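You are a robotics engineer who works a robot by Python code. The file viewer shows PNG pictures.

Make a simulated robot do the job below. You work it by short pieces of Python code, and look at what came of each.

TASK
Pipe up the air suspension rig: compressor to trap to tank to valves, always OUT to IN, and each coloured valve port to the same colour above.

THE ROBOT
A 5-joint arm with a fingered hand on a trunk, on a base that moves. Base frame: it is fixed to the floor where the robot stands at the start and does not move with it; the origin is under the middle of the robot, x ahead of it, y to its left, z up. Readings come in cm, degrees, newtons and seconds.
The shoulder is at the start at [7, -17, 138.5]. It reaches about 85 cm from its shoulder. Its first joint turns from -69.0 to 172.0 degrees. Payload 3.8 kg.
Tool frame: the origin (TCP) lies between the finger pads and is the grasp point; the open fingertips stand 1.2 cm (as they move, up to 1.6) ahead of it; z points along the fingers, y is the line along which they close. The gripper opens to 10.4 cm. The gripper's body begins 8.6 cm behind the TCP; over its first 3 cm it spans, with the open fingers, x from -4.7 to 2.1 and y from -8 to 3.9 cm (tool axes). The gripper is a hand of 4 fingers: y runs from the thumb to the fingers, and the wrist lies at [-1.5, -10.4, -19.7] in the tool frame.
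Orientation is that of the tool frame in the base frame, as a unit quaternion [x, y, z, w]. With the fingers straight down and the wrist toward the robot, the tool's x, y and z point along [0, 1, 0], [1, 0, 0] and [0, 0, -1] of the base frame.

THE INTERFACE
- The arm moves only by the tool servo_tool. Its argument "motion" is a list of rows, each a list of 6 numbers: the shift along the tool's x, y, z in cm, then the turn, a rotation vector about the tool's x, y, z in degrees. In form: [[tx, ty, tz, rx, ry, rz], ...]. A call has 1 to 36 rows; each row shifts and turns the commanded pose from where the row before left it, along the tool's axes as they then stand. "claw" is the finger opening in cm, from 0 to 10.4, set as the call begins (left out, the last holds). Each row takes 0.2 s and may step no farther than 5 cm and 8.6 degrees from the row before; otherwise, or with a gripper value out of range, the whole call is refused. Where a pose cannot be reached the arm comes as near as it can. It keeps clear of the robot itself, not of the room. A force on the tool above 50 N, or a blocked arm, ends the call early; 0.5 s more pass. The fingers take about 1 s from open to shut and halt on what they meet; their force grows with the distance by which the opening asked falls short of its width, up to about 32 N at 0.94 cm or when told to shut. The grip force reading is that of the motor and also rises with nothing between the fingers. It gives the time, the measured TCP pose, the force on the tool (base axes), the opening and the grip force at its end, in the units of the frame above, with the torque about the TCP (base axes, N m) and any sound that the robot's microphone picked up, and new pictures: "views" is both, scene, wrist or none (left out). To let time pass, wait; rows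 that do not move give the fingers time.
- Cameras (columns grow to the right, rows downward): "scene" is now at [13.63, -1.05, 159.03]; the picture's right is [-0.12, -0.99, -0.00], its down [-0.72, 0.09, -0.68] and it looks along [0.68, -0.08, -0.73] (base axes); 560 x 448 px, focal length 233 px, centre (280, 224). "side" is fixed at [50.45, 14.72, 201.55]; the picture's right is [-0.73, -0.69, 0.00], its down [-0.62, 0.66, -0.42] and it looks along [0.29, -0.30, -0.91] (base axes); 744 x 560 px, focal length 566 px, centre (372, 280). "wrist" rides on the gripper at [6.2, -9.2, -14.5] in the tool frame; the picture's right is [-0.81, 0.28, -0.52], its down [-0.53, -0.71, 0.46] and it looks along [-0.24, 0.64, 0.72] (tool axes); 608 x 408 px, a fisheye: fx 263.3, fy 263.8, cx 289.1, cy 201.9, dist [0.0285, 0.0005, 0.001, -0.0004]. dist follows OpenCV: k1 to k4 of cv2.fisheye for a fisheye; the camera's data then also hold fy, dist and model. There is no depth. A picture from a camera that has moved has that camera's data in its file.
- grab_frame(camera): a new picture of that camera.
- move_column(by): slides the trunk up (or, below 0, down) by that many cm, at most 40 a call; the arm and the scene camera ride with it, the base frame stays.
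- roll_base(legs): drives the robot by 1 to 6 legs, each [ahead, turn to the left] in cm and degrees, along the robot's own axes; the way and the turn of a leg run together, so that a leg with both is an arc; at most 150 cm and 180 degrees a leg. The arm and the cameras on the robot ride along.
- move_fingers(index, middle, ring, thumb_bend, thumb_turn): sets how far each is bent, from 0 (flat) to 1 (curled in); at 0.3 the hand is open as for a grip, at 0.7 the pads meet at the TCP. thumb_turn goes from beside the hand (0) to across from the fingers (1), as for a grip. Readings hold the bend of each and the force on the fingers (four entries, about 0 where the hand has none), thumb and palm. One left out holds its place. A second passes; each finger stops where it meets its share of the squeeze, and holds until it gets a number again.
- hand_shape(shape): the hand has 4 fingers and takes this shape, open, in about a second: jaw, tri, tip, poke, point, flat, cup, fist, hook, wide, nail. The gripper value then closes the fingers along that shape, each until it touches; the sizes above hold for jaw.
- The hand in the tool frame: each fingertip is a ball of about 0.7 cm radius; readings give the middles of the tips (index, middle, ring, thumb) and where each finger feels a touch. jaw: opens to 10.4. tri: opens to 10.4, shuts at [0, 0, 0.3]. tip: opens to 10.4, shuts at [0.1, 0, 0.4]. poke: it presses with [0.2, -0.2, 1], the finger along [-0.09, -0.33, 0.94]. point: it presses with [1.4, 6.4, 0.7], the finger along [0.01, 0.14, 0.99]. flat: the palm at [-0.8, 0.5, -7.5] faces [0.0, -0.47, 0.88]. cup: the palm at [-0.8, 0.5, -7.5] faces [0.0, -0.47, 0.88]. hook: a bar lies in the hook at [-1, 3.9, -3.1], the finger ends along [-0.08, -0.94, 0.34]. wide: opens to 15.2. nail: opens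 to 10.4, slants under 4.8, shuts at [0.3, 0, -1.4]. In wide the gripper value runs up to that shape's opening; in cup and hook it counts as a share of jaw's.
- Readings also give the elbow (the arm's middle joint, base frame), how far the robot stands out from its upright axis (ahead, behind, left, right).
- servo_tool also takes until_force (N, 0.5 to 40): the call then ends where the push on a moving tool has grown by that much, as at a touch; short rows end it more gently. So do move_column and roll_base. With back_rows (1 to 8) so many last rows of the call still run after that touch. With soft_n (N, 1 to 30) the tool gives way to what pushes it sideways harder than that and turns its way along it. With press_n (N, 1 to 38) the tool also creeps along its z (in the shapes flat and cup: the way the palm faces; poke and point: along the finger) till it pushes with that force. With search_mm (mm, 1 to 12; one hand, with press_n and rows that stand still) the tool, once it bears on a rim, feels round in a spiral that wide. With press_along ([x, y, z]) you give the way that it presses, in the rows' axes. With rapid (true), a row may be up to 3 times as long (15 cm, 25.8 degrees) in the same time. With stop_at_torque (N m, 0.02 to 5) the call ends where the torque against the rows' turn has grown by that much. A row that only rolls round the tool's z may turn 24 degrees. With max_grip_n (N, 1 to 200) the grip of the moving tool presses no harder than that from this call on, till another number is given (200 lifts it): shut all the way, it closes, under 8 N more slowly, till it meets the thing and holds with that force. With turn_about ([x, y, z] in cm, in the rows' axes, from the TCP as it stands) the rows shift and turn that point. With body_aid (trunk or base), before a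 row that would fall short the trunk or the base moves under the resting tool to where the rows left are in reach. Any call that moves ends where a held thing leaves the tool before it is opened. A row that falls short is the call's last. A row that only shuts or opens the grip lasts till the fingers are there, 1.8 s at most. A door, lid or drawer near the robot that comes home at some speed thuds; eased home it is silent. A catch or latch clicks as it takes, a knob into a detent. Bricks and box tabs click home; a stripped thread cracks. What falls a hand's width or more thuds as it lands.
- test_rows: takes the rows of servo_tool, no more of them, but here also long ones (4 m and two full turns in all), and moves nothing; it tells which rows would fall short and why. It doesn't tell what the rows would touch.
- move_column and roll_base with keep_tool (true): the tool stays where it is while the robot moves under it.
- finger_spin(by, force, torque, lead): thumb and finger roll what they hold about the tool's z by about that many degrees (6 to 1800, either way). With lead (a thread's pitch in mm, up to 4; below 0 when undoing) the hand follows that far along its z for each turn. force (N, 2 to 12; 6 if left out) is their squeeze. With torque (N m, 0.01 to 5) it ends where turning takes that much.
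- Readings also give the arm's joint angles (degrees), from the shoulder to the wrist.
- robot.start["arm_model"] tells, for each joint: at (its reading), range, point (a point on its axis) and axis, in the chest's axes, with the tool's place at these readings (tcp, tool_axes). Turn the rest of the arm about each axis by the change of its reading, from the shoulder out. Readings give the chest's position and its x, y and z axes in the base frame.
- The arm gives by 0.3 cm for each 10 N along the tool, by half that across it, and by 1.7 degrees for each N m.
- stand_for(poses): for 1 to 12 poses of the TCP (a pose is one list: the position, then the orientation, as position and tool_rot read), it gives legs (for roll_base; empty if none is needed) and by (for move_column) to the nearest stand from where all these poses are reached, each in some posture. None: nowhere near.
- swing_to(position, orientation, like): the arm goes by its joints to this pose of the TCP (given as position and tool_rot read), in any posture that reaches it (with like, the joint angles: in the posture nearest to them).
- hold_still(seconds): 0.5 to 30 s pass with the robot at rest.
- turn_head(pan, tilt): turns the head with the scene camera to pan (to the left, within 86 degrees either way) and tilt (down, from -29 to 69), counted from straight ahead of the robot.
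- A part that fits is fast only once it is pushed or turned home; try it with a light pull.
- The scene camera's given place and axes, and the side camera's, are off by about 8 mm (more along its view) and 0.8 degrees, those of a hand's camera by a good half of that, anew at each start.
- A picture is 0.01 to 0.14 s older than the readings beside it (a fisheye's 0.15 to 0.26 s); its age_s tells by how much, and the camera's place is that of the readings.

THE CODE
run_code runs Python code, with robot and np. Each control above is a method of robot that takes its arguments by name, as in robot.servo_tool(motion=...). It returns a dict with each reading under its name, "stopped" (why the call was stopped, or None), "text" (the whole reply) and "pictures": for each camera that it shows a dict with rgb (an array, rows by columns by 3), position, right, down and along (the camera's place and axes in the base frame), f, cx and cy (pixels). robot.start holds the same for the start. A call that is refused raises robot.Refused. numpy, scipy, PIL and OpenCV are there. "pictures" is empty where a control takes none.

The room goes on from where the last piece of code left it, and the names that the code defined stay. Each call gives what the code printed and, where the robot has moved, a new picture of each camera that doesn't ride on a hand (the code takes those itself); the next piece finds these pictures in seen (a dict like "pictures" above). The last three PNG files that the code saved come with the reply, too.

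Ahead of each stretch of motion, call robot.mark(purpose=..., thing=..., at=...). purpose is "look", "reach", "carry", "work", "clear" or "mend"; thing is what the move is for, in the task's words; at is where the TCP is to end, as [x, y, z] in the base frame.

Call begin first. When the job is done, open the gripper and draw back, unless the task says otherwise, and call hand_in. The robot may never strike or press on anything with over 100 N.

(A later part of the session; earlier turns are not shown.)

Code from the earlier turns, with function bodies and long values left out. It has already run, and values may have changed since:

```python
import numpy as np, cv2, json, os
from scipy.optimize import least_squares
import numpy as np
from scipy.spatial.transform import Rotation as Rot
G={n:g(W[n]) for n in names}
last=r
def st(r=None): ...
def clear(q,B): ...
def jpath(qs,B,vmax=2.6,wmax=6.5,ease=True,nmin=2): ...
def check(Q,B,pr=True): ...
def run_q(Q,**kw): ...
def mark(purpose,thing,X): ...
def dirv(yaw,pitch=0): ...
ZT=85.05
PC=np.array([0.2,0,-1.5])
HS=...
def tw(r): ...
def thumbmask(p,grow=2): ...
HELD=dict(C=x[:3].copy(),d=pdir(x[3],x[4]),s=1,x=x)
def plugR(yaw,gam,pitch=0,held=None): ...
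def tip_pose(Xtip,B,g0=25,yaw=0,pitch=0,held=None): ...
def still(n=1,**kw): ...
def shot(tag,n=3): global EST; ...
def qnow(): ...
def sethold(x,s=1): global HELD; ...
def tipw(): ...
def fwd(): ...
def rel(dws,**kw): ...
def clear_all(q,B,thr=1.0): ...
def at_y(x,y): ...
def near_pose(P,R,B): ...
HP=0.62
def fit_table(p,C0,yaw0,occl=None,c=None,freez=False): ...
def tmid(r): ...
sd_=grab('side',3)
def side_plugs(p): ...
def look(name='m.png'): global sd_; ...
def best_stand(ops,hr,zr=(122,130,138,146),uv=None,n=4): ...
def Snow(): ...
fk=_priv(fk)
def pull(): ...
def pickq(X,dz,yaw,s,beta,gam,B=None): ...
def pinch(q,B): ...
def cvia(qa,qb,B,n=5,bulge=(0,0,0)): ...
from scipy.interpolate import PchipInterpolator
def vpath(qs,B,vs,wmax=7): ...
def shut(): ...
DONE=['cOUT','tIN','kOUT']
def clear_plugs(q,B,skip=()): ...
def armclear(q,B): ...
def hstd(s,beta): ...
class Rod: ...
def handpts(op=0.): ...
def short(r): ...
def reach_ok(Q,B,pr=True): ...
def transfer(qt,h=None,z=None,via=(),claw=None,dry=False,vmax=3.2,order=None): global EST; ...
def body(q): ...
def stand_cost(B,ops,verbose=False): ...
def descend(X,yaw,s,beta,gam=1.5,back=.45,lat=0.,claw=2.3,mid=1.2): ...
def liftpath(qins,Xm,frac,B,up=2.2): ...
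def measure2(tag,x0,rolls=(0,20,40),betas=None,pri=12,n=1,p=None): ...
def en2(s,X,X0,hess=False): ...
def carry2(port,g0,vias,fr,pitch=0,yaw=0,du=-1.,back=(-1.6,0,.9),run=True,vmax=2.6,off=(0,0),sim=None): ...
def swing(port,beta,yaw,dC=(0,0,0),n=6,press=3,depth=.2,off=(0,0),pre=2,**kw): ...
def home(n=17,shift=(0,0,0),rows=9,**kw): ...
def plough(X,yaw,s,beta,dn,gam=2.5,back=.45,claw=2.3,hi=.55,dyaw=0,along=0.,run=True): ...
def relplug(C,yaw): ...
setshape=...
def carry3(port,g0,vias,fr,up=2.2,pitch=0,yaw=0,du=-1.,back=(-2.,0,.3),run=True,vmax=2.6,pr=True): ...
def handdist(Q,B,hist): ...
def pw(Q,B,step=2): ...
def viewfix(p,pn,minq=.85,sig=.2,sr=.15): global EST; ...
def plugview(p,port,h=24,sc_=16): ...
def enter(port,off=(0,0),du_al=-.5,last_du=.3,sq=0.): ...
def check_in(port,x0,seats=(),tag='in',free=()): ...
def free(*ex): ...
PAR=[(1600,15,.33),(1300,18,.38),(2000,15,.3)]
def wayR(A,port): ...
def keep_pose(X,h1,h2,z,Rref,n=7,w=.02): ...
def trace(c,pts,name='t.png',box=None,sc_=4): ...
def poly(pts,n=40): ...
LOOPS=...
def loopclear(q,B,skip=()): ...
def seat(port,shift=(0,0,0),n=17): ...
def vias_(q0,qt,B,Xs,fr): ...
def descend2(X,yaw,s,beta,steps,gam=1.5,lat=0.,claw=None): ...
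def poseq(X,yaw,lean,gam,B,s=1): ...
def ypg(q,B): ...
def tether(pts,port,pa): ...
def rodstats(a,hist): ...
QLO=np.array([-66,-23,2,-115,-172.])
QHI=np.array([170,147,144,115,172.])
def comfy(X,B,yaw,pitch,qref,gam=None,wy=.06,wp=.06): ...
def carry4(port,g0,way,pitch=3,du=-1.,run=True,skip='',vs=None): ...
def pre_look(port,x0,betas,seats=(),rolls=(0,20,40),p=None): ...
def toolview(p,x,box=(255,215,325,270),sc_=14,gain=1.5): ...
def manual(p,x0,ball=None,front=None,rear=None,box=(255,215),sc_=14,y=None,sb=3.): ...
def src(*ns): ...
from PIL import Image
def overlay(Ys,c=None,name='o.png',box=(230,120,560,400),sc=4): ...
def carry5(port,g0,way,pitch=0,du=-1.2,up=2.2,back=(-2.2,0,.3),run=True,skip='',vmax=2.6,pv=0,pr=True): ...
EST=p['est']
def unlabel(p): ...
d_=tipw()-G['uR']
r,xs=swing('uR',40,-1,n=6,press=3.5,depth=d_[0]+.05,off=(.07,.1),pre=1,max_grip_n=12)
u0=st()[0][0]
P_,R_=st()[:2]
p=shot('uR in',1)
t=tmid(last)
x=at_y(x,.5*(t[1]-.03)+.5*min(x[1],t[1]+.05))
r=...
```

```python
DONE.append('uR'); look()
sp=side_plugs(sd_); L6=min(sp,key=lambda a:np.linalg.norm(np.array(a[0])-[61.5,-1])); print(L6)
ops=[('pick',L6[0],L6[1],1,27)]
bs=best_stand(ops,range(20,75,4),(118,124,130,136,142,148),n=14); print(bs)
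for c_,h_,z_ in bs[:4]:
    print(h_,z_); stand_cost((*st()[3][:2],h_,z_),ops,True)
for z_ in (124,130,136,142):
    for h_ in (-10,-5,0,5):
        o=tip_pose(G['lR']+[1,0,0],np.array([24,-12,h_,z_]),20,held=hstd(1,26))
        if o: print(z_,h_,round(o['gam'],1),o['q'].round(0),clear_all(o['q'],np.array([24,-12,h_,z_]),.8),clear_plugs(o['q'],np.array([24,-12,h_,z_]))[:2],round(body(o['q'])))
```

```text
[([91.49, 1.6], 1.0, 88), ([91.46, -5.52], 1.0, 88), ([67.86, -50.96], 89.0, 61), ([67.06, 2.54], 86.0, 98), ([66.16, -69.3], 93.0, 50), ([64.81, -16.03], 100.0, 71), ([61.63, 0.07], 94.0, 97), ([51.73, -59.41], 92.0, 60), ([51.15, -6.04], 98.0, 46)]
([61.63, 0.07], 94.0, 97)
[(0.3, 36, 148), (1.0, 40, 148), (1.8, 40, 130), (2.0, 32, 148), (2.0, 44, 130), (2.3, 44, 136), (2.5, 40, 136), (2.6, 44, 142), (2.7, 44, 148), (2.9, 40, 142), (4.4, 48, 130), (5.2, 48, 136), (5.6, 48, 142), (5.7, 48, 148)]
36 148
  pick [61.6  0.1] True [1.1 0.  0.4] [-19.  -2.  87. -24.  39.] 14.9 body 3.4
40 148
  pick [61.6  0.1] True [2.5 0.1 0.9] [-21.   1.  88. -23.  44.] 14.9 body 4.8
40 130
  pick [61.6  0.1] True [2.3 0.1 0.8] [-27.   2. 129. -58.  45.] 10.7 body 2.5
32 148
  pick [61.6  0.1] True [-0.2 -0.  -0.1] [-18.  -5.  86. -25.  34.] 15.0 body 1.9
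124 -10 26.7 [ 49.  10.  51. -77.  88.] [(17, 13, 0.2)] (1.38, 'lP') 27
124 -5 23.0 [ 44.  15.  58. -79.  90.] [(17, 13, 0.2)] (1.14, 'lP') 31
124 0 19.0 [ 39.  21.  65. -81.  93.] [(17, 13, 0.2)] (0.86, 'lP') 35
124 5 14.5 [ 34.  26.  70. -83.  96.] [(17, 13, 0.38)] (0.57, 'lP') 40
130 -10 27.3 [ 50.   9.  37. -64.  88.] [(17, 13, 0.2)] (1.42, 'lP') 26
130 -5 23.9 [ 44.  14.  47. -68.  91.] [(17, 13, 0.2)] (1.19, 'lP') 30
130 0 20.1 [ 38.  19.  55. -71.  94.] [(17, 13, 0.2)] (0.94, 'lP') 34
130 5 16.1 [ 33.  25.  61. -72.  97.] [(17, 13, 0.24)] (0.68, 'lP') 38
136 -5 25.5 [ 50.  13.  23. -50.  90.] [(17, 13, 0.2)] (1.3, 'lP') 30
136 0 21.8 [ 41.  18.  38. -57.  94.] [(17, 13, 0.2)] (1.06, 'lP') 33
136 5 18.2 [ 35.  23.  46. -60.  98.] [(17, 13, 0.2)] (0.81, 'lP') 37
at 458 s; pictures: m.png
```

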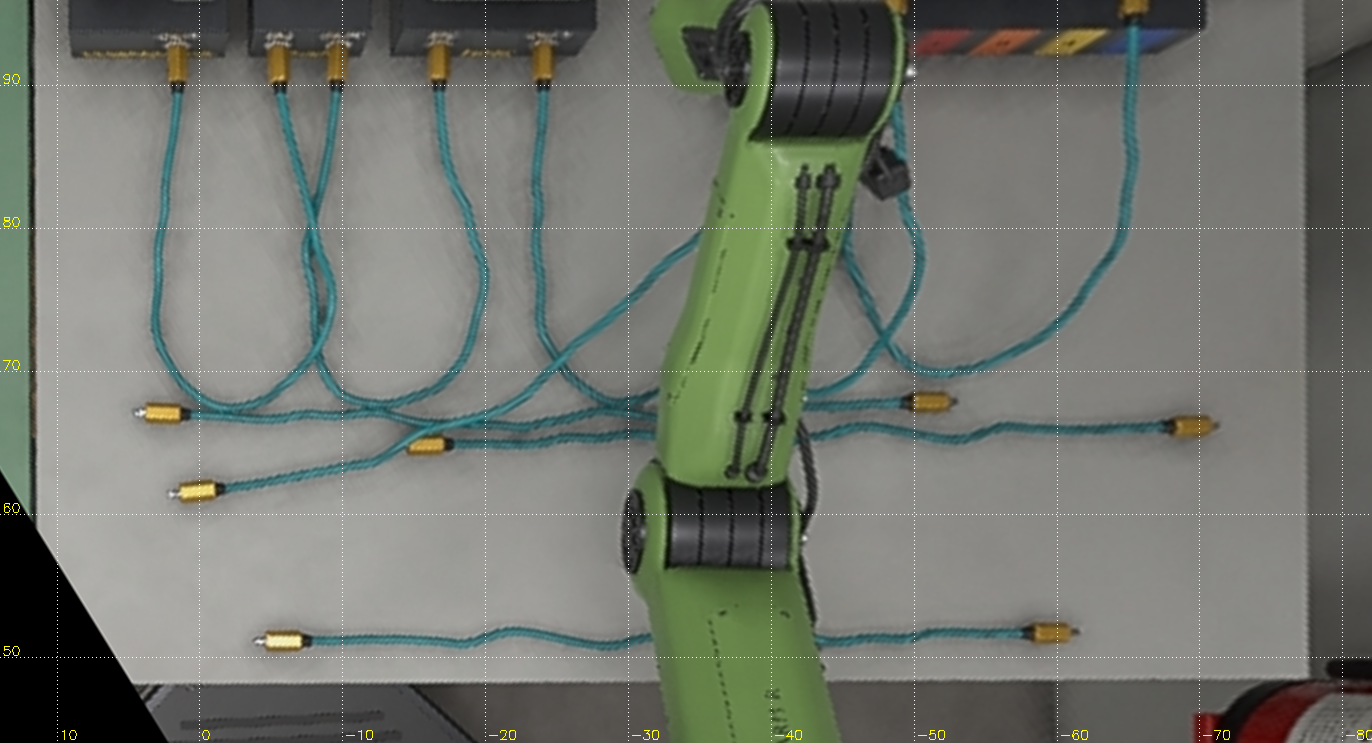

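```python
def segd(A,Bq):
    """closest points between all segments of polylines A and Bq"""
    p=A[:-1,None]; d1=np.diff(A,axis=0)[:,None]; q=Bq[None,:-1]; d2=np.diff(Bq,axis=0)[None]; r_=p-q
    a=(d1*d1).sum(-1); e=(d2*d2).sum(-1); f=(d2*r_).sum(-1); c=(d1*r_).sum(-1); bb=(d1*d2).sum(-1); den=a*e-bb*bb+1e-6
    s_=np.clip((bb*f-c*e)/den,0,1); t=np.clip((bb*s_+f)/e,0,1); s_=np.clip((bb*t-c)/a,0,1); v=r_+d1*s_[...,None]-d2*t[...,None]
    return s_,t,v,np.linalg.norm(v,axis=-1)
class KRod(Rod):
    GJ=1200.; th=0.; others=(); rc=.8; spheres=None
    def theta(s,X):
        e=np.diff(X,axis=0); n=np.linalg.norm(e,axis=1); t=e/n[:,None]
        up=lambda t_:(lambda v:v/np.linalg.norm(v))(np.array([0,0,1.])-t_*t_[2]); m=up(t[0]); cs=1+(t[:-1]*t[1:]).sum(1)
        for i in range(1,len(t)): m=m-(t[i-1]+t[i])*(m@t[i])/cs[i-1]
        m2=up(t[-1]); a=np.arctan2(np.cross(m,m2)@t[-1],m@m2)+getattr(s,'th0',0.); a+=2*np.pi*round((s.th-a)/2/np.pi)
        kb=2*np.cross(t[:-1],t[1:])/cs[:,None]; ge=np.zeros_like(e); ge[:-1]+=kb/2/n[:-1,None]; ge[1:]+=kb/2/n[1:,None]
        gx=np.zeros_like(X); gx[1:]+=ge; gx[:-1]-=ge; return a,gx.ravel()
    def en(s,X,X0,hess=False):
        o_=Rod.en(s,X,X0,hess); a,ga=s.theta(X); k=s.GJ/50; E=k*a*a/2; J=[]; rs_=[]; kc=600.
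        for Y in [None]+[o.X for o in s.others]:
            s_,t,v,d=segd(X,X if Y is None else Y); m=d<s.rc
            if Y is None: m&=(np.arange(s.N)[None]-np.arange(s.N)[:,None])>2
            for i,j in zip(*np.nonzero(m)):
                pen=s.rc-d[i,j]; E+=kc*pen*pen/2
                if hess:
                    n=v[i,j]/(d[i,j]+1e-9); row=np.zeros_like(X); row[i]-=n*(1-s_[i,j]); row[i+1]-=n*s_[i,j]
                    if Y is None: row[j]+=n*(1-t[i,j]); row[j+1]+=n*t[i,j]
                    J.append(row.ravel()); rs_.append(pen)
        if s.spheres is not None:
            v=X[:,None]-s.spheres[None,:,:3]; d=np.linalg.norm(v,axis=-1); pen=s.spheres[None,:,3]+.5-d; pen[[i for i in s.fix]]=0
            for i,j in zip(*np.nonzero(pen>0)):
                E+=kc*pen[i,j]**2/2
                if hess: row=np.zeros_like(X); row[i]=-v[i,j]/d[i,j]; J.append(row.ravel()); rs_.append(pen[i,j])
        if not hess: return o_+E
        E0,gr,Hm,fn=o_; gr=gr+k*a*ga; Hm=Hm+k*np.outer(ga,ga)+np.eye(len(gr))*getattr(s,'damp',0.)
        if J: J=np.array(J); gr=gr+kc*J.T@np.array(rs_); Hm=Hm+kc*J.T@J
        return E0+E,gr,Hm,fn
    def step(s,it=40):
        Rod.step(s,it); s.th=s.theta(s.X)[0]; return s
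print(Rod.N)
k=KRod((0,0),(0,53),*PAR[0]); k.X+=np.random.default_rng(0).normal(0,.2,k.X.shape); a,ga=k.theta(k.X); dX=np.random.default_rng(1).normal(0,1e-5,k.X.shape); dX[[0,1,-1,-2]]=0; print(k.theta(k.X+dX)[0]-a,ga@dX.ravel())
def full(loop,up,lo): return np.vstack([G[up]-[1.2,0,0],loop,G[lo]-[1.2,0,0]])
import time; t0=time.time(); out=[]
for GJ in (0,600,1200,2400):
    k=KRod((0,0),(0,53),*PAR[0]); k.GJ=GJ; setshape(k,full(LOOPS['G'][::3],'uG','lG')); k.clamp(0,G['uG']-[1.2,0,0],[1,0,0]); k.clamp(1,G['lG']-[1.2,0,0],[1,0,0]); k.mu=.05
    k.th=k.theta(k.X)[0]; th_=k.th
    for i in range(8): k.step()
    print(GJ,round(np.degrees(th_)),round(np.degrees(k.th)),'v range',k.X[:,1].min().round(1),k.X[:,1].max().round(1),'tip',k.X[k.X[:,0].argmin()].round(1),round(time.time()-t0,1)); out.append(k.X)
print(LOOPS['G'][:,1].min(),LOOPS['G'][:,1].max())
```

```text
28
-7.550713649369899e-06 -7.5508963884388825e-06
0 105 164 v range -42.6 -40.8 tip [ 68.2 -42.   91.6] 0.6
600 105 131 v range -45.2 -39.6 tip [ 68.6 -43.6  90.6] 1.2
1200 105 113 v range -46.4 -39.1 tip [ 69.1 -44.4  89.7] 1.6
2400 105 85 v range -47.7 -38.6 tip [ 69.8 -43.9  87.1] 2.0
-46.30629818339937 -38.26605110072644
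at 458 s; pictures: none, as the robot has not moved
```

```python
def mkloop(pts,up,lo,pa=PAR[0],n=8):
    k=KRod((0,0),(0,53),*pa); setshape(k,full(np.array(pts),up,lo)); k.clamp(0,G[up]-[1.2,0,0],[1,0,0]); k.clamp(1,G[lo]-[1.2,0,0],[1,0,0]); k.th=k.theta(k.X)[0]; k.mu=.1
    for i in range(n): k.step()
    k.mu=pa[2]; return k
RODS={'G':mkloop(LOOPS['G'][::3],'uG','lG'),'P':mkloop(LOOPS['P'][::3],'uP','lP')}
print({k:round(np.degrees(v.th)) for k,v in RODS.items()})
def handsph(C,yaw,pitch,gam,beta=22,s=1):
    h=hstd(s,beta); R=plugR(yaw,gam,pitch,h); P=np.array(C)-R@h['C']; S_=handpts(0.); S_=S_[np.linalg.norm(S_[:,:3]-h['C'],axis=1)>2.6]; return np.c_[P+S_[:,:3]@R.T,S_[:,3]]
def endload(a,end=1):
    """force and bending moment that the hose puts on the held plug, in units of the hose's weight per cm"""
    sp=a.spheres; a.spheres=None; E,gr,Hm,fn=a.en(a.X,a.X,True); a.spheres=sp; gr=-gr.reshape(-1,3); i,j=(a.N,a.N-1) if end else (0,1)
    d=(a.X[i]-a.X[j]); d/=np.linalg.norm(d); M=np.cross(a.X[j]-a.X[i],gr[j]); lat=np.cross([0,0,1.],d); lat/=np.linalg.norm(lat)
    return gr[i]+gr[j],-M@lat,M[2]
def simk(a,way,others,ds=.5,beta=22,s=1,end=1,rec=8):
    """way rows: u,v,z,yaw,pitch,gam"""
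    import copy
    a=copy.deepcopy(a); os_=[copy.deepcopy(o) for o in others]; a.others=os_
    for o in os_: o.others=[a]+[o2 for o2 in os_ if o2 is not o]
    W_=np.array(way,float); t=np.r_[0,np.cumsum(np.linalg.norm(np.diff(W_,axis=0)*[1,1,1,.15,.15,.1],axis=1))]; f=PchipInterpolator(t,W_); hist=[]
    Ws=f(np.linspace(0,t[-1],int(t[-1]/ds)+2))[1:]
    for n_,w in enumerate(list(Ws)+[Ws[-1]]*3):
        ya,pi_=np.radians(w[3:5]); a.clamp(end,w[:3],[np.cos(ya)*np.cos(pi_),np.sin(ya)*np.cos(pi_),np.sin(pi_)]); a.spheres=handsph(w[:3],w[3],w[4],w[5],beta,s); a.step(14)
        for o in os_:
            o.spheres=a.spheres
            if segd(a.X,o.X)[3].min()<1.2 or (np.linalg.norm(o.X[:,None]-a.spheres[None,:,:3],axis=-1)-a.spheres[:,3]).min()<1 or getattr(o,'hot',0)>0: 
                X0=o.X.copy(); o.step(10); o.hot=int(np.abs(o.X-X0).max()>.03)
        hist.append((w,a.X.copy(),[o.X.copy() for o in os_],a.th,endload(a,end),a.spheres))
    return a,os_,hist
def drawk(hist,idx,res=.16,u=(46,96),v=(-78,8)):
    ims=[]
    for i in idx:
        w,X,Os,th,ld,sp=hist[i]; I=np.full((int((u[1]-u[0])/res),int((v[1]-v[0])/res),3),235,np.uint8); f=lambda Y:(int((v[1]-Y[1])/res),int((u[1]-Y[0])/res)); segs=[]
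        for Y,col in [(X,(220,0,0))]+[(O,c_) for O,c_ in zip(Os,[(0,150,0),(130,0,170),(200,90,90),(240,130,0),(190,180,0),(0,0,220)])]:
            segs+=[((Y[k,2]+Y[k+1,2])/2,Y[k],Y[k+1],col) for k in range(len(Y)-1)]
        for S_ in sp: cv2.circle(I,f(S_),int(S_[3]/res),(205,205,205),1)
        for z_,A_,B_,col in sorted(segs,key=lambda a:a[0]):
            t_=int(2+max(0,z_-ZT)/3.5); cv2.line(I,f(A_*.8+B_*.2),f(A_*.2+B_*.8),(255,255,255),t_+5); cv2.line(I,f(A_),f(B_),col,t_,cv2.LINE_AA)
        cv2.line(I,f([48.3,v[0]]),f([48.3,v[1]]),(0,0,0),1)
        cv2.putText(I,f'{np.round(w[:4]).astype(int)} tw {np.degrees(th):.0f} Mup {ld[1]:.0f} Mz {ld[2]:.0f}',(4,14),0,.42,(0,0,0),1); ims.append(I)
    ims+=[ims[0]*0]*((-len(ims))%3); return np.vstack([np.hstack(ims[i:i+3]) for i in range(0,len(ims),3)])
red=KRod((0,0),(0,53),*PAR[0]); setshape(red,np.array([G['uR']-[1.2,0,0],(85,-34,99),(77,-28,93),(69,-21,86.5),(64,-13,85.5),(62,-4,85.5),(61.63,.07,85.6)])); red.clamp(0,G['uR']-[1.2,0,0],[1,0,0]); red.clamp(1,(61.63,.07,85.6),dirv(94)); red.th0=-red.theta(red.X)[0]; red.th=0
for i in range(4): red.step()
print(red.th0,red.X[::4].round(1))
t0=time.time()
way=[(61.63,.07,85.6,94,0,2),(62,-1,92,90,0,3),(63,-4,98,80,0,5),(65,-18,98,59,0,5),(62,-31,98,38,0,5),(68,-42,102,20,0,10),(76,-49,101,5,3,15),(83,-50.5,93,0,3,20),(88.9,-50.6,87.6,0,3,20),(91.1,-50.6,87.6,0,0,20)]
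a,os_,hist=simk(red,way,[RODS['G'],RODS['P']]); print(time.time()-t0,len(hist))
Image.fromarray(drawk(hist,np.linspace(20,len(hist)-1,12).astype(int))).save('o.png')
```

```text
{'G': 113, 'P': 65}
-0.31800705543563196 [[ 91.  -34.7 100. ]
 [ 84.  -33.6  97.8]
 [ 78.7 -30.8  93.1]
 [ 74.  -26.6  88.9]
 [ 69.5 -21.   86.2]
 [ 65.6 -14.6  85.5]
 [ 62.8  -7.5  85.5]
 [ 61.6   0.1  85.6]]
21.898589372634888 178
at 458 s; pictures: o.png
```

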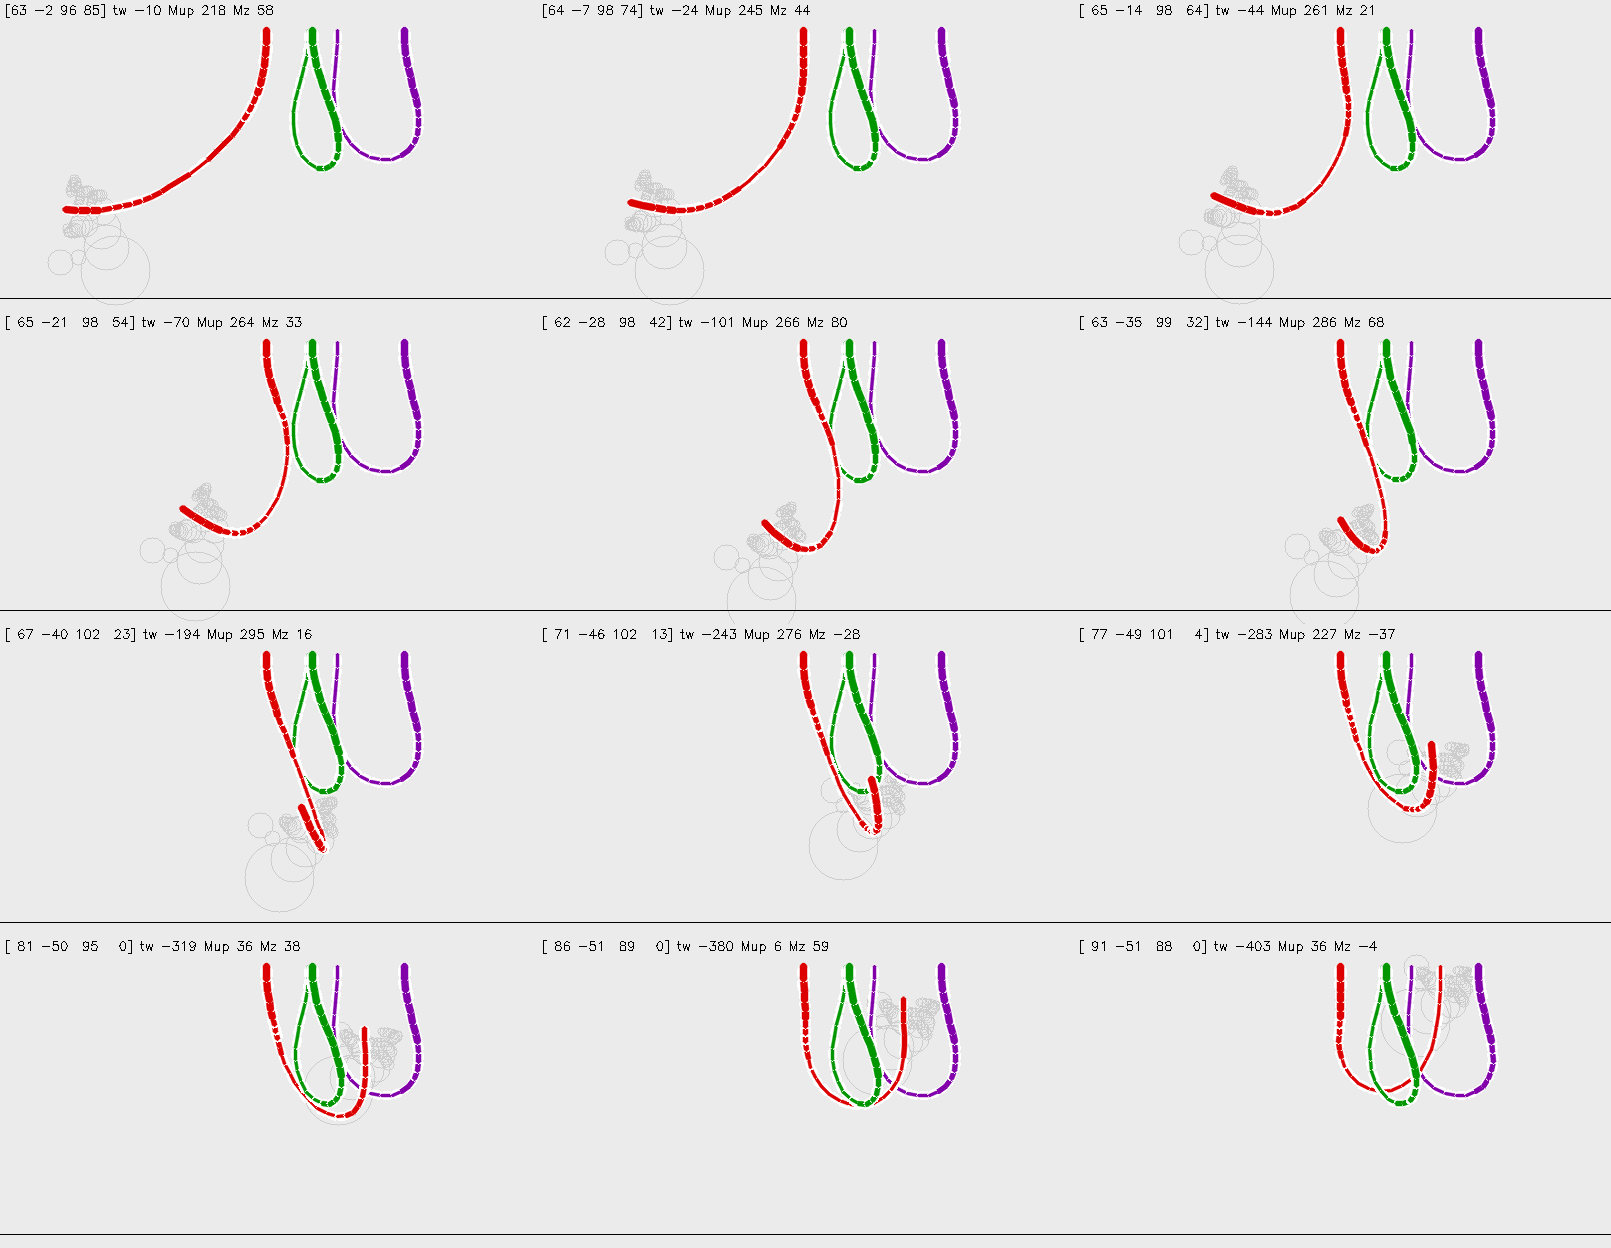

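```python
LOOPS['R']=red.X[1:-1].copy()
B=st()[3]; Bt=np.array([B[0],B[1],41,131.]); HELD['s']=-1
L6x=np.array(L6[0]); qh=pickq(L6x-dirv(94)[:2]*.45,4.5,94,1,30,2.,Bt); qp=pickq(L6x-dirv(94)[:2]*.45,0,94,1,30,2.,Bt); print(body(qh),body(qp),clear_all(qp,Bt,1.0),armclear(qp,Bt))
for be in (25,30,35):
    q_=pickq(L6x,0,94,1,be,2.,Bt); P_,R_=fk(q_,Bt)[:2]; X_=P_+HS[:,:3]@R_.T; print(be,(X_[:,2]-HS[:,3]-ZT)[[4,5,7,8]].round(2))
P,R=EST; qa=near_pose(P+R@[0,0,-1.6]+[-.25,0,0],R,B); qb=near_pose(P+[-4.2,3.4,4.5],R,B); print(qa.round(0),qb.round(0))
B1=B.copy(); B1[3]=131
Q=jpath([qb,qh],B1,vmax=3.2,wmax=7); check(Q,B1)
for q in Q[::2]: print(pinch(q,B1).round(1),q.round(0),clear(q,B1),loopclear(q,B1),round(body(q),1))
print([loopclear(qh,B1+[0,0,a,0])[:2] for a in range(0,41,5)])
```

```text
pickq [61.7 -0.4] 4.5 True [0.1 0.  0. ] [-28.   5. 136. -64.  52.]
   pickq [61.7 -0.4] 0 True [0.4 0.  0.1] [-29.   5. 128. -54.  51.]
5.503644131398808 4.816546777012484 [(2, 0, 0.23), (4, 0, 0.78), (7, 0, 0.18), (8, 0, 0.72), (9, 0, 0.61)] 10.9
   pickq [61.6  0.1] 0 True [3.6 0.1 1.3] [-27.   3. 128. -58.  46.]
25 [0.9  1.21 0.43 0.95]
   pickq [61.6  0.1] 0 True [0.6 0.  0.2] [-29.   4. 127. -54.  50.]
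30 [0.78 1.1  0.17 0.72]
   pickq [61.6  0.1] 0 True [-2.1 -0.1 -0.6] [-30.   4. 126. -49.  55.]
35 [ 0.64  0.97 -0.1   0.45]
[  43.    5.   94. -108. -119.] [  45.    2.  102. -117. -118.]
rows 26 minclear (4.32, 9, 0) at 20 margin -1.4
 tcp [[86.9, -31.8, 111.6], [84.5, -32.0, 106.3], [81.4, -31.7, 101.1], [78.0, -31.0, 96.6], [74.4, -29.9, 93.0], [70.8, -28.7, 90.3], [67.3, -27.4, 88.8], [64.0, -26.3, 88.4], [61.4, -25.6, 88.9]] [ 61.07 -25.53  89.  ]
[ 85.8 -31.1 112.3] [  44.    2.  103. -116. -115.] (8.05, 2, 12) (11.1, 'R', 2, [87.0, -34.0, 100.0]) 18.0
[ 84.5 -31.1 109. ] [  38.    3.  105. -112. -103.] (7.98, 7, 12) (8.8, 'R', 21, [87.0, -34.0, 100.0]) 17.2
[ 82.7 -31.  105.4] [  32.    3.  108. -108.  -89.] (8.56, 7, 12) (6.6, 'R', 19, [86.0, -34.0, 99.0]) 15.7
[ 80.7 -30.7 102.1] [  26.    3.  111. -104.  -75.] (8.43, 7, 11) (4.9, 'R', 19, [83.0, -33.0, 97.0]) 13.5
[ 78.6 -30.3  99.1] [ 20.   3. 114. -99. -60.] (8.25, 19, 0) (3.7, 'R', 19, [81.0, -32.0, 96.0]) 12.3
[ 76.4 -29.8  96.5] [ 14.   4. 117. -95. -46.] (7.71, 19, 0) (2.7, 'R', 19, [79.0, -31.0, 93.0]) 11.7
[ 74.2 -29.2  94.3] [  8.   4. 119. -90. -32.] (8.38, 2, 0) (2.1, 'R', 21, [77.0, -30.0, 92.0]) 13.2
[ 71.8 -28.6  92.5] [  2.   4. 122. -86. -18.] (6.85, 2, 0) (1.5, 'R', 2, [76.0, -29.0, 91.0]) 14.0
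[ 69.5 -27.9  91.1] [ -4.   4. 125. -81.  -4.] (5.68, 9, 0) (1.8, 'R', 2, [75.0, -28.0, 90.0]) 14.2
[ 67.2 -27.3  90.3] [-10.   4. 128. -77.  11.] (4.71, 9, 0) (2.9, 'R', 24, [74.0, -27.0, 89.0]) 14.5
[ 65.  -26.8  89.9] [-16.   5. 131. -72.  25.] (4.32, 9, 0) (4.6, 'R', 24, [73.0, -25.0, 88.0]) 13.2
[ 62.7 -26.3  90. ] [-22.   5. 134. -68.  39.] (4.5, 9, 0) (6.7, 'R', 2, [72.0, -24.0, 87.0]) 7.1
[ 61.1 -26.1  90.3] [-27.   5. 136. -64.  50.] (4.67, 2, 0) (8.3, 'R', 2, [72.0, -24.0, 87.0]) 5.5
[(8.6, 'R'), (6.2, 'R'), (4.5, 'R'), (4.0, 'R'), (3.9, 'R'), (4.0, 'R'), (4.2, 'R'), (4.2, 'R'), (4.3, 'R')]
at 458 s; pictures: none, as the robot has not moved
```

```python
def lim_raised(q,B,dX,mg=6):
    P,R=fk(q,B)[:2]; X=P+R@PC+dX
    def res(z):
        P2,R2=fk(z,B)[:2]; m=np.minimum(z-QLO,QHI-z); return np.r_[(P2+R2@PC-X)*5,np.degrees(Rot.from_matrix(R2@R.T).as_rotvec())*.2,np.maximum(0,mg-m)*2,max(0,3-body(z))*2]
    return least_squares(res,q).x
def release2(thing,out,more=(),claw=2.3,vs=None):
    B=st()[3]; mark('clear',thing,EST[0]+np.array(out))
    r=still(1,claw=claw); B=st()[3]; P,R=EST; q0=qnow()
    qa=lim_raised(q0,B,R@[0,0,-1.6]+[-.25,0,0],5); qb=lim_raised(q0,B,np.array(out,float),5); qs=[q0,qa,qb]+(more(qb,B) if more else [])
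    Q=vpath(qs,B,vs or [.6,1.1,.8]); m=check(Q,B); assert reach_ok(Q,B); r=run_q(Q); assert not r['stopped'] and not short(r); return r
r=release2('plug in the red upper port',[-4.,2.8,3.2])
mark('reach','other plug of the red hose',[L6x[0],L6x[1],ZT+4.5])
B1=st()[3].copy(); B1[3]=131; Bt=np.array([B1[0],B1[1],41,131.]); qh=pickq(L6x-dirv(94)[:2]*.45,4.2,94,1,30,2.,Bt)
r=transfer(qh,41,131,via=cvia(qnow(),qh,B1,2,(0,0,-.5)))
p=shot('L6 hover',2); HELD['s']=1; C,yw,img=fit_table(p,[L6x[0],L6x[1],ZT+HP],94); relplug(C,yw); Image.fromarray(img).save('h.png'); Image.fromarray(p['rgb']).resize((1216,816),Image.LANCZOS).save('w.png')
```

```text
t=460.3 stop=None P=[ 91.4  -35.19  99.56] q=[  44.5    5.5   89.3 -103.8 -118.8] B=[ 24.21 -12.06   2.81 122.71] F=[-0.3  0.4 -0.5] w=2.38 gf=0.0 {'mean force': [0.44, -0.11, -0.66], "joints allow a turn about the tool's z of": [0.0, 0.0]}
rows 7 minclear (1.04, 8, 11) at 0 margin 4.9
 tcp [[90.9, -34.8, 99.8], [90.3, -34.4, 100.1], [89.8, -33.9, 100.8], [89.2, -33.4, 101.3], [88.6, -33.0, 101.9], [88.1, -32.6, 102.4], [87.5, -32.3, 102.8]] [ 87.51 -32.29 102.81]
t=462.6 stop=None P=[ 87.36 -32.24 102.76] q=[  39.7    2.9  106.2 -110.1 -117.8] B=[ 24.2  -12.05   2.81 122.71] F=[-0.7  0.1  0.3] w=2.41 gf=0.1 {"joints allow a turn about the tool's z of": [0.0, 0.0]}
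   err [-0.15  0.05 -0.05] [ 0.1   0.08 -0.2 ]
   pickq [61.7 -0.4] 4.2 True [0.2 0.  0.1] [-28.   5. 136. -63.  52.]
col 8.3 (5.7, 2, 11)
arm: rows 26 minclear (4.39, 7, 0) at 25 margin 5.0
 tcp [[87.0, -32.2, 110.6], [83.9, -31.8, 107.8], [80.5, -31.1, 104.8], [77.0, -30.3, 101.8], [73.5, -29.5, 99.0], [70.3, -28.5, 96.2], [67.3, -27.4, 93.3], [64.3, -26.3, 90.6], [61.5, -25.6, 88.9]] [ 61.14 -25.54  88.7 ]
base 38.2 (4.39, 7, 0)
t=464.2 stop=None P=[ 87.43 -32.42 110.96] q=[  40.     3.   106.2 -110.3 -117.8] B=[ 24.17 -12.02   2.81 130.58] F=[-0.4 -0.4  0.4] w=2.41 gf=0.1 
t=469.8 stop=None P=[ 61.16 -25.55  88.36] q=[-27.7   4.9 135.1 -62.8  51.3] B=[ 24.15 -12.     2.81 130.58] F=[ 0.3  0.1 -0.2] w=2.41 gf=0.1 {"joints allow a turn about the tool's z of": [0.0, 0.0]}
   err [ 0.04 -0.05  0.08] [-0.25 -0.04  0.23]
t=472.1 stop=None P=[61.42  0.55 88.16] q=[-27.8   5.  135.1 -62.6  51.2] B=[ 24.14 -12.03  41.29 130.58] F=[-1.6 -1.  -0.9] w=2.41 gf=0.0 
table plug [61.65  0.35 85.67] yaw 93.2  cost/n 3.39
   pinch behind centre 0.29 lat 0.2 hand yaw -85.2 ball z [np.float64(89.46), np.float64(89.67)]
at 472 s; pictures: scene, side, h.png, w.png
```

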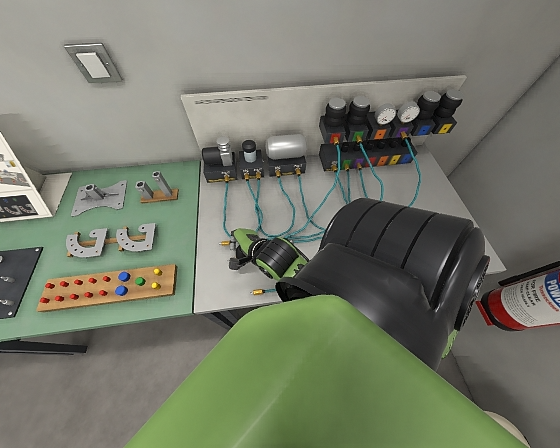

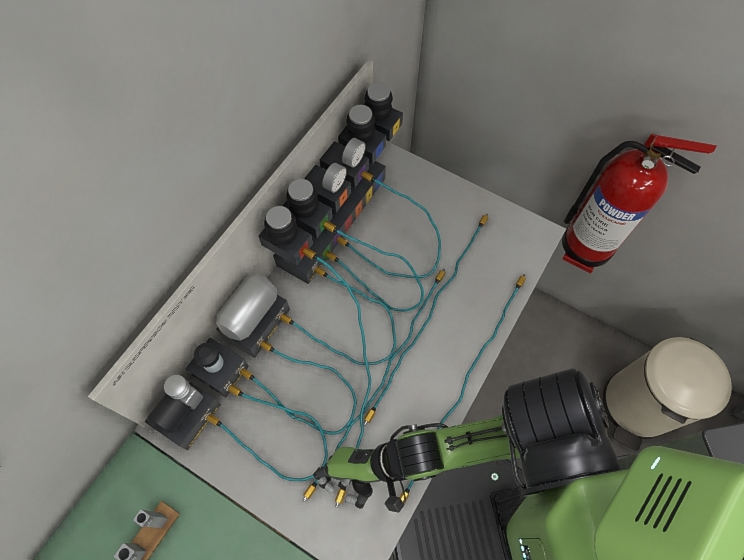

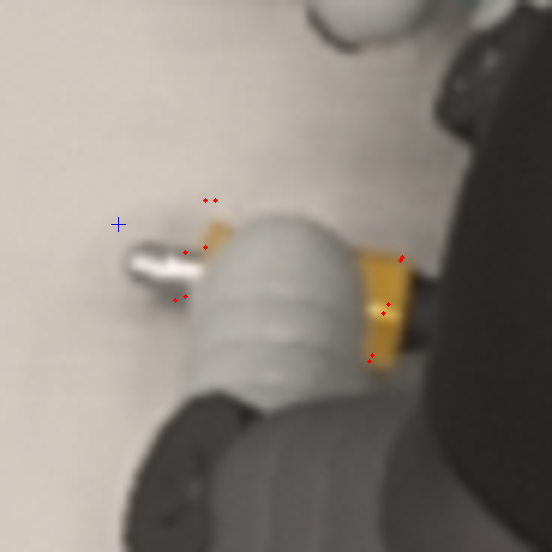

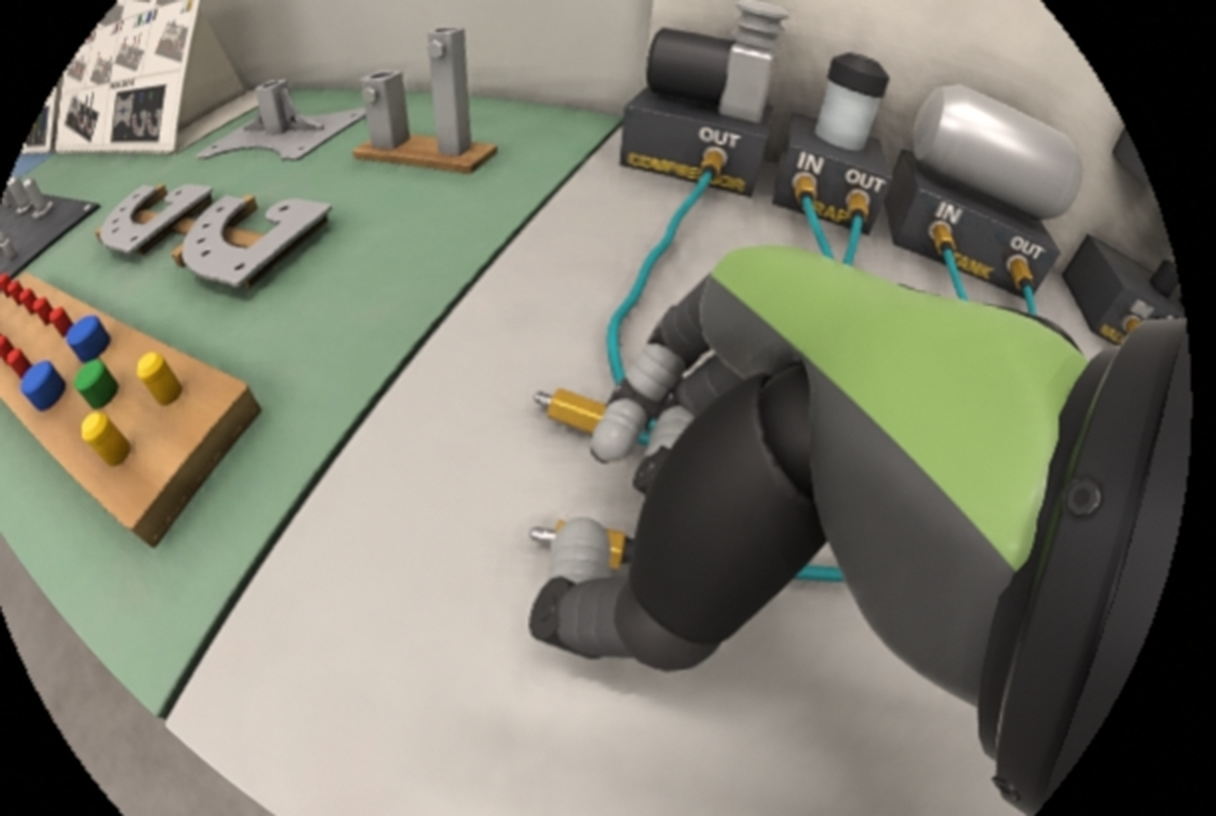

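```python
C,yw,img=fit_table(p,[61.5,.1,ZT+HP],99,occl=thumbmask(p)); relplug(C,yw); Image.fromarray(img).save('h.png')
look(); 
```

```text
table plug [61.51  0.14 85.67] yaw 100.8  cost/n 0.28
   pinch behind centre 0.08 lat 0.05 hand yaw -85.2 ball z [np.float64(89.46), np.float64(89.67)]
[([91.49, 1.6], 1.0, 88), ([91.46, -5.51], 1.0, 89), ([67.84, -50.97], 90.0, 60), ([67.06, 2.54], 86.0, 98), ([66.16, -69.34], 92.0, 53), ([64.9, -15.84], 89.0, 89), ([61.61, 0.05], 99.0, 100), ([51.72, -59.39], 91.0, 59), ([51.15, -6.25], 74.0, 53)]
at 472 s; pictures: h.png, m.png
```

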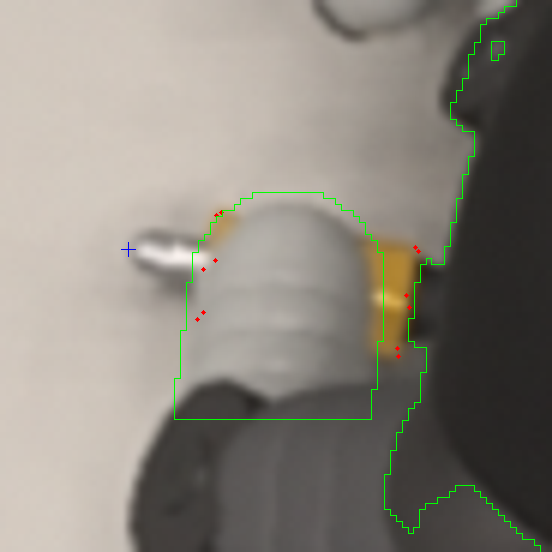

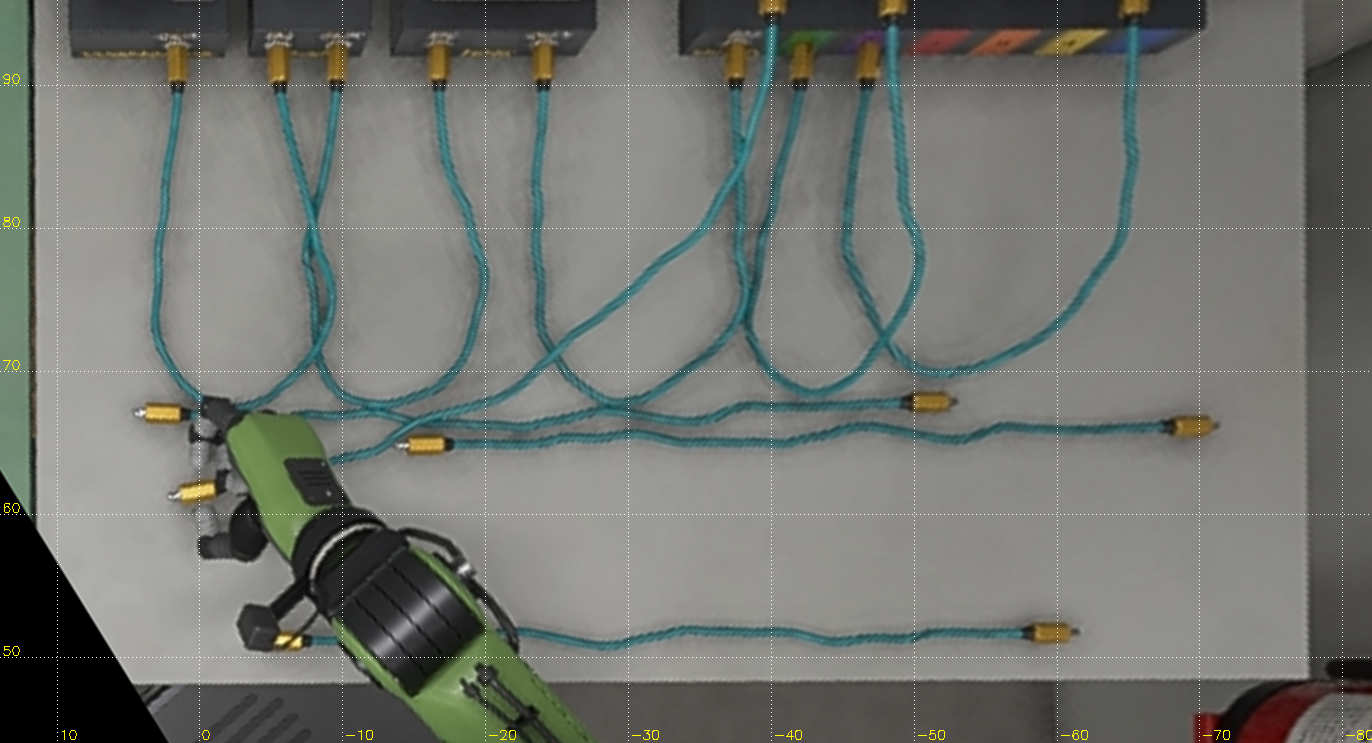

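```python
C=np.array([61.55,.11,ZT+HP]); yw=100.
q_=pickq(C[:2]-dirv(yw)[:2]*.45,0,yw,1,29,2.); B=st()[3]; print(body(q_),clear_all(q_,B,.8))
assert body(q_)>1.5 and clear(q_,B)[0]>0.05
mark('reach','other plug of the red hose',[C[0],C[1]+.2,ZT-.4])
r=descend(C,yw,1,29,gam=2.)
p=shot('L6 landed',1); C2,yw2,img=fit_table(p,C,yw,occl=thumbmask(p)); relplug(C2,yw2); Image.fromarray(img).save('h.png')
```

```text
pickq [61.6 -0.3] 0 True [-3.6 -0.1 -1.2] [-28.   5. 129. -57.  49.]
4.913272556780906 [(2, 0, 0.24), (7, 0, 0.34), (9, 0, 0.62)]
   pickq [61.6 -0.3] 1.2 True [-3.7 -0.1 -1.2] [-28.   5. 131. -60.  49.]
   pickq [61.6 -0.3] 0.15 True [-3.6 -0.1 -1.2] [-28.   5. 129. -57.  49.]
rows 5 minclear (0.39, 2, 0) at 4 margin 10.1
 tcp [[61.4, 0.4, 87.3], [61.5, 0.2, 86.4], [61.5, 0.2, 85.6], [61.5, 0.2, 85.0], [61.5, 0.2, 84.6]] [61.52  0.18 84.63]
t=473.8 stop=None P=[61.54  0.04 84.71] q=[-28.2   5.  129.  -57.6  49. ] B=[ 24.15 -12.    41.25 130.58] F=[ 0.9 -0.2  0.4] w=2.41 gf=0.1 {"joints allow a turn about the tool's z of": [0.0, 0.0]}
   err [ 0.02 -0.14  0.08] [-0.06  0.16 -0.2 ]
t=474.9 stop=None P=[61.43  0.06 84.34] q=[-28.1   4.9 128.3 -56.8  48.8] B=[ 24.01 -11.95  41.25 130.64] F=[ 0.4 -0.1  2.7] w=2.4 gf=0.0 {'mean force': [-0.04, -0.17, 1.16], 'touch': [[-0.27, 2.11, -0.92], [-1.0, 0.11, -2.4], None, None], "joints allow a turn about the tool's z of": [0.0, 0.0]}
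   touch w [array([63.63, -0.36, 84.96]), array([61.82, -1.91, 85.99]), None, None] balls [array([63.23, -0.15, 85.62]), array([59.56, -0.66, 85.83])] ff [2.2, 0.4, 0.0, 0.1, 0.0, 0.1]
   torque [ 0.01 -0.05 -0.01]
table plug [61.37  0.08 85.67] yaw 101.9  cost/n 0.53
   pinch behind centre 0.41 lat 0.09 hand yaw -83.6 ball z [np.float64(85.67), np.float64(85.88)]
at 475 s; pictures: scene, side, h.png
```

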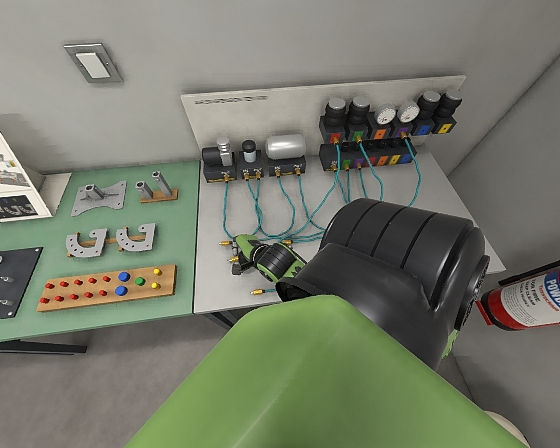

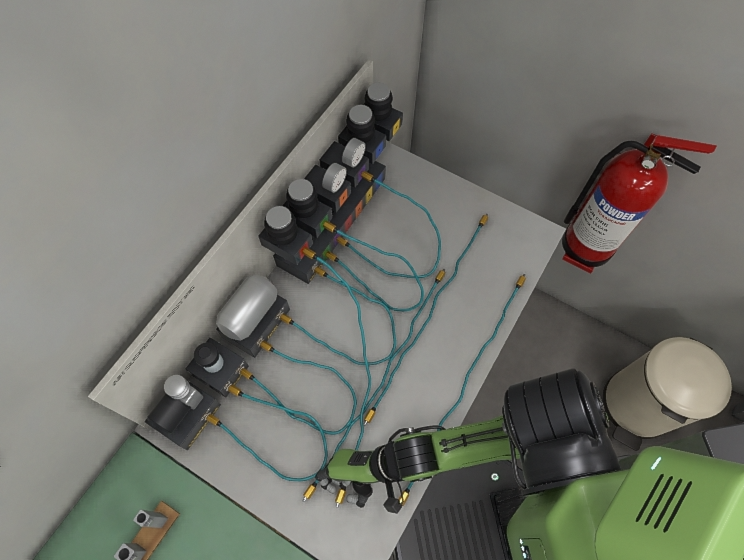

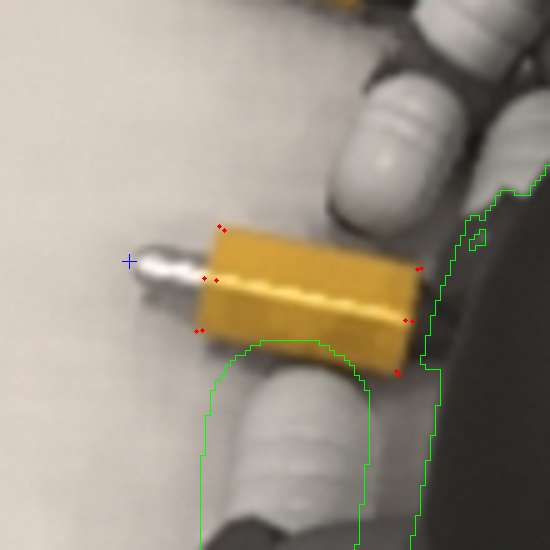

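```python
r=shut()
x,img,p=measure2('L6 held',[.6,-.1,-1.1,22,0,0.],rolls=(0,20,40),betas=(22,)); Image.fromarray(img).save('h.png')
```

```text
t=477.9 stop=None P=[61.48  0.19 84.4 ] q=[-28.2   4.9 128.4 -56.8  48.8] B=[ 24.01 -11.96  41.25 130.63] F=[0.5 0.3 3.5] w=0.71 gf=31.6 {'mean force': [0.13, -0.04, 3.54], 'touch': [[0.27, 0.62, -1.26], None, None, [0.41, -0.8, -1.25]], "joints allow a turn about the tool's z of": [0.0, 0.0]}
   touch w [array([62.17, -0.08, 85.62]), None, None, array([60.75, -0.11, 85.72])] balls [array([62.62, -0.  , 85.89]), array([60.29, -0.38, 85.96])] ff [29.5, 0.0, 0.0, 0.0, 30.6, 0.0]
    L6 held 0.48 [ 0.6  -0.06 -1.05 27.   -1.14 -3.55] tip [ 2.55 -0.11 -0.06]
    L6 held 0.48 [ 0.59 -0.07 -1.05 27.53 -0.7  56.29] tip [ 2.54 -0.1  -0.04]
    L6 held 0.5 [ 0.61 -0.09 -1.09 27.71 -0.6  -3.78] tip [ 2.55 -0.11 -0.07]
   tip [61.11  2.4  85.66] S [61.15  2.15 85.66] dir [-0.13  0.99  0.01] tmid [ 0.34 -0.09 -1.25]
at 478 s; pictures: scene, side, h.png
```

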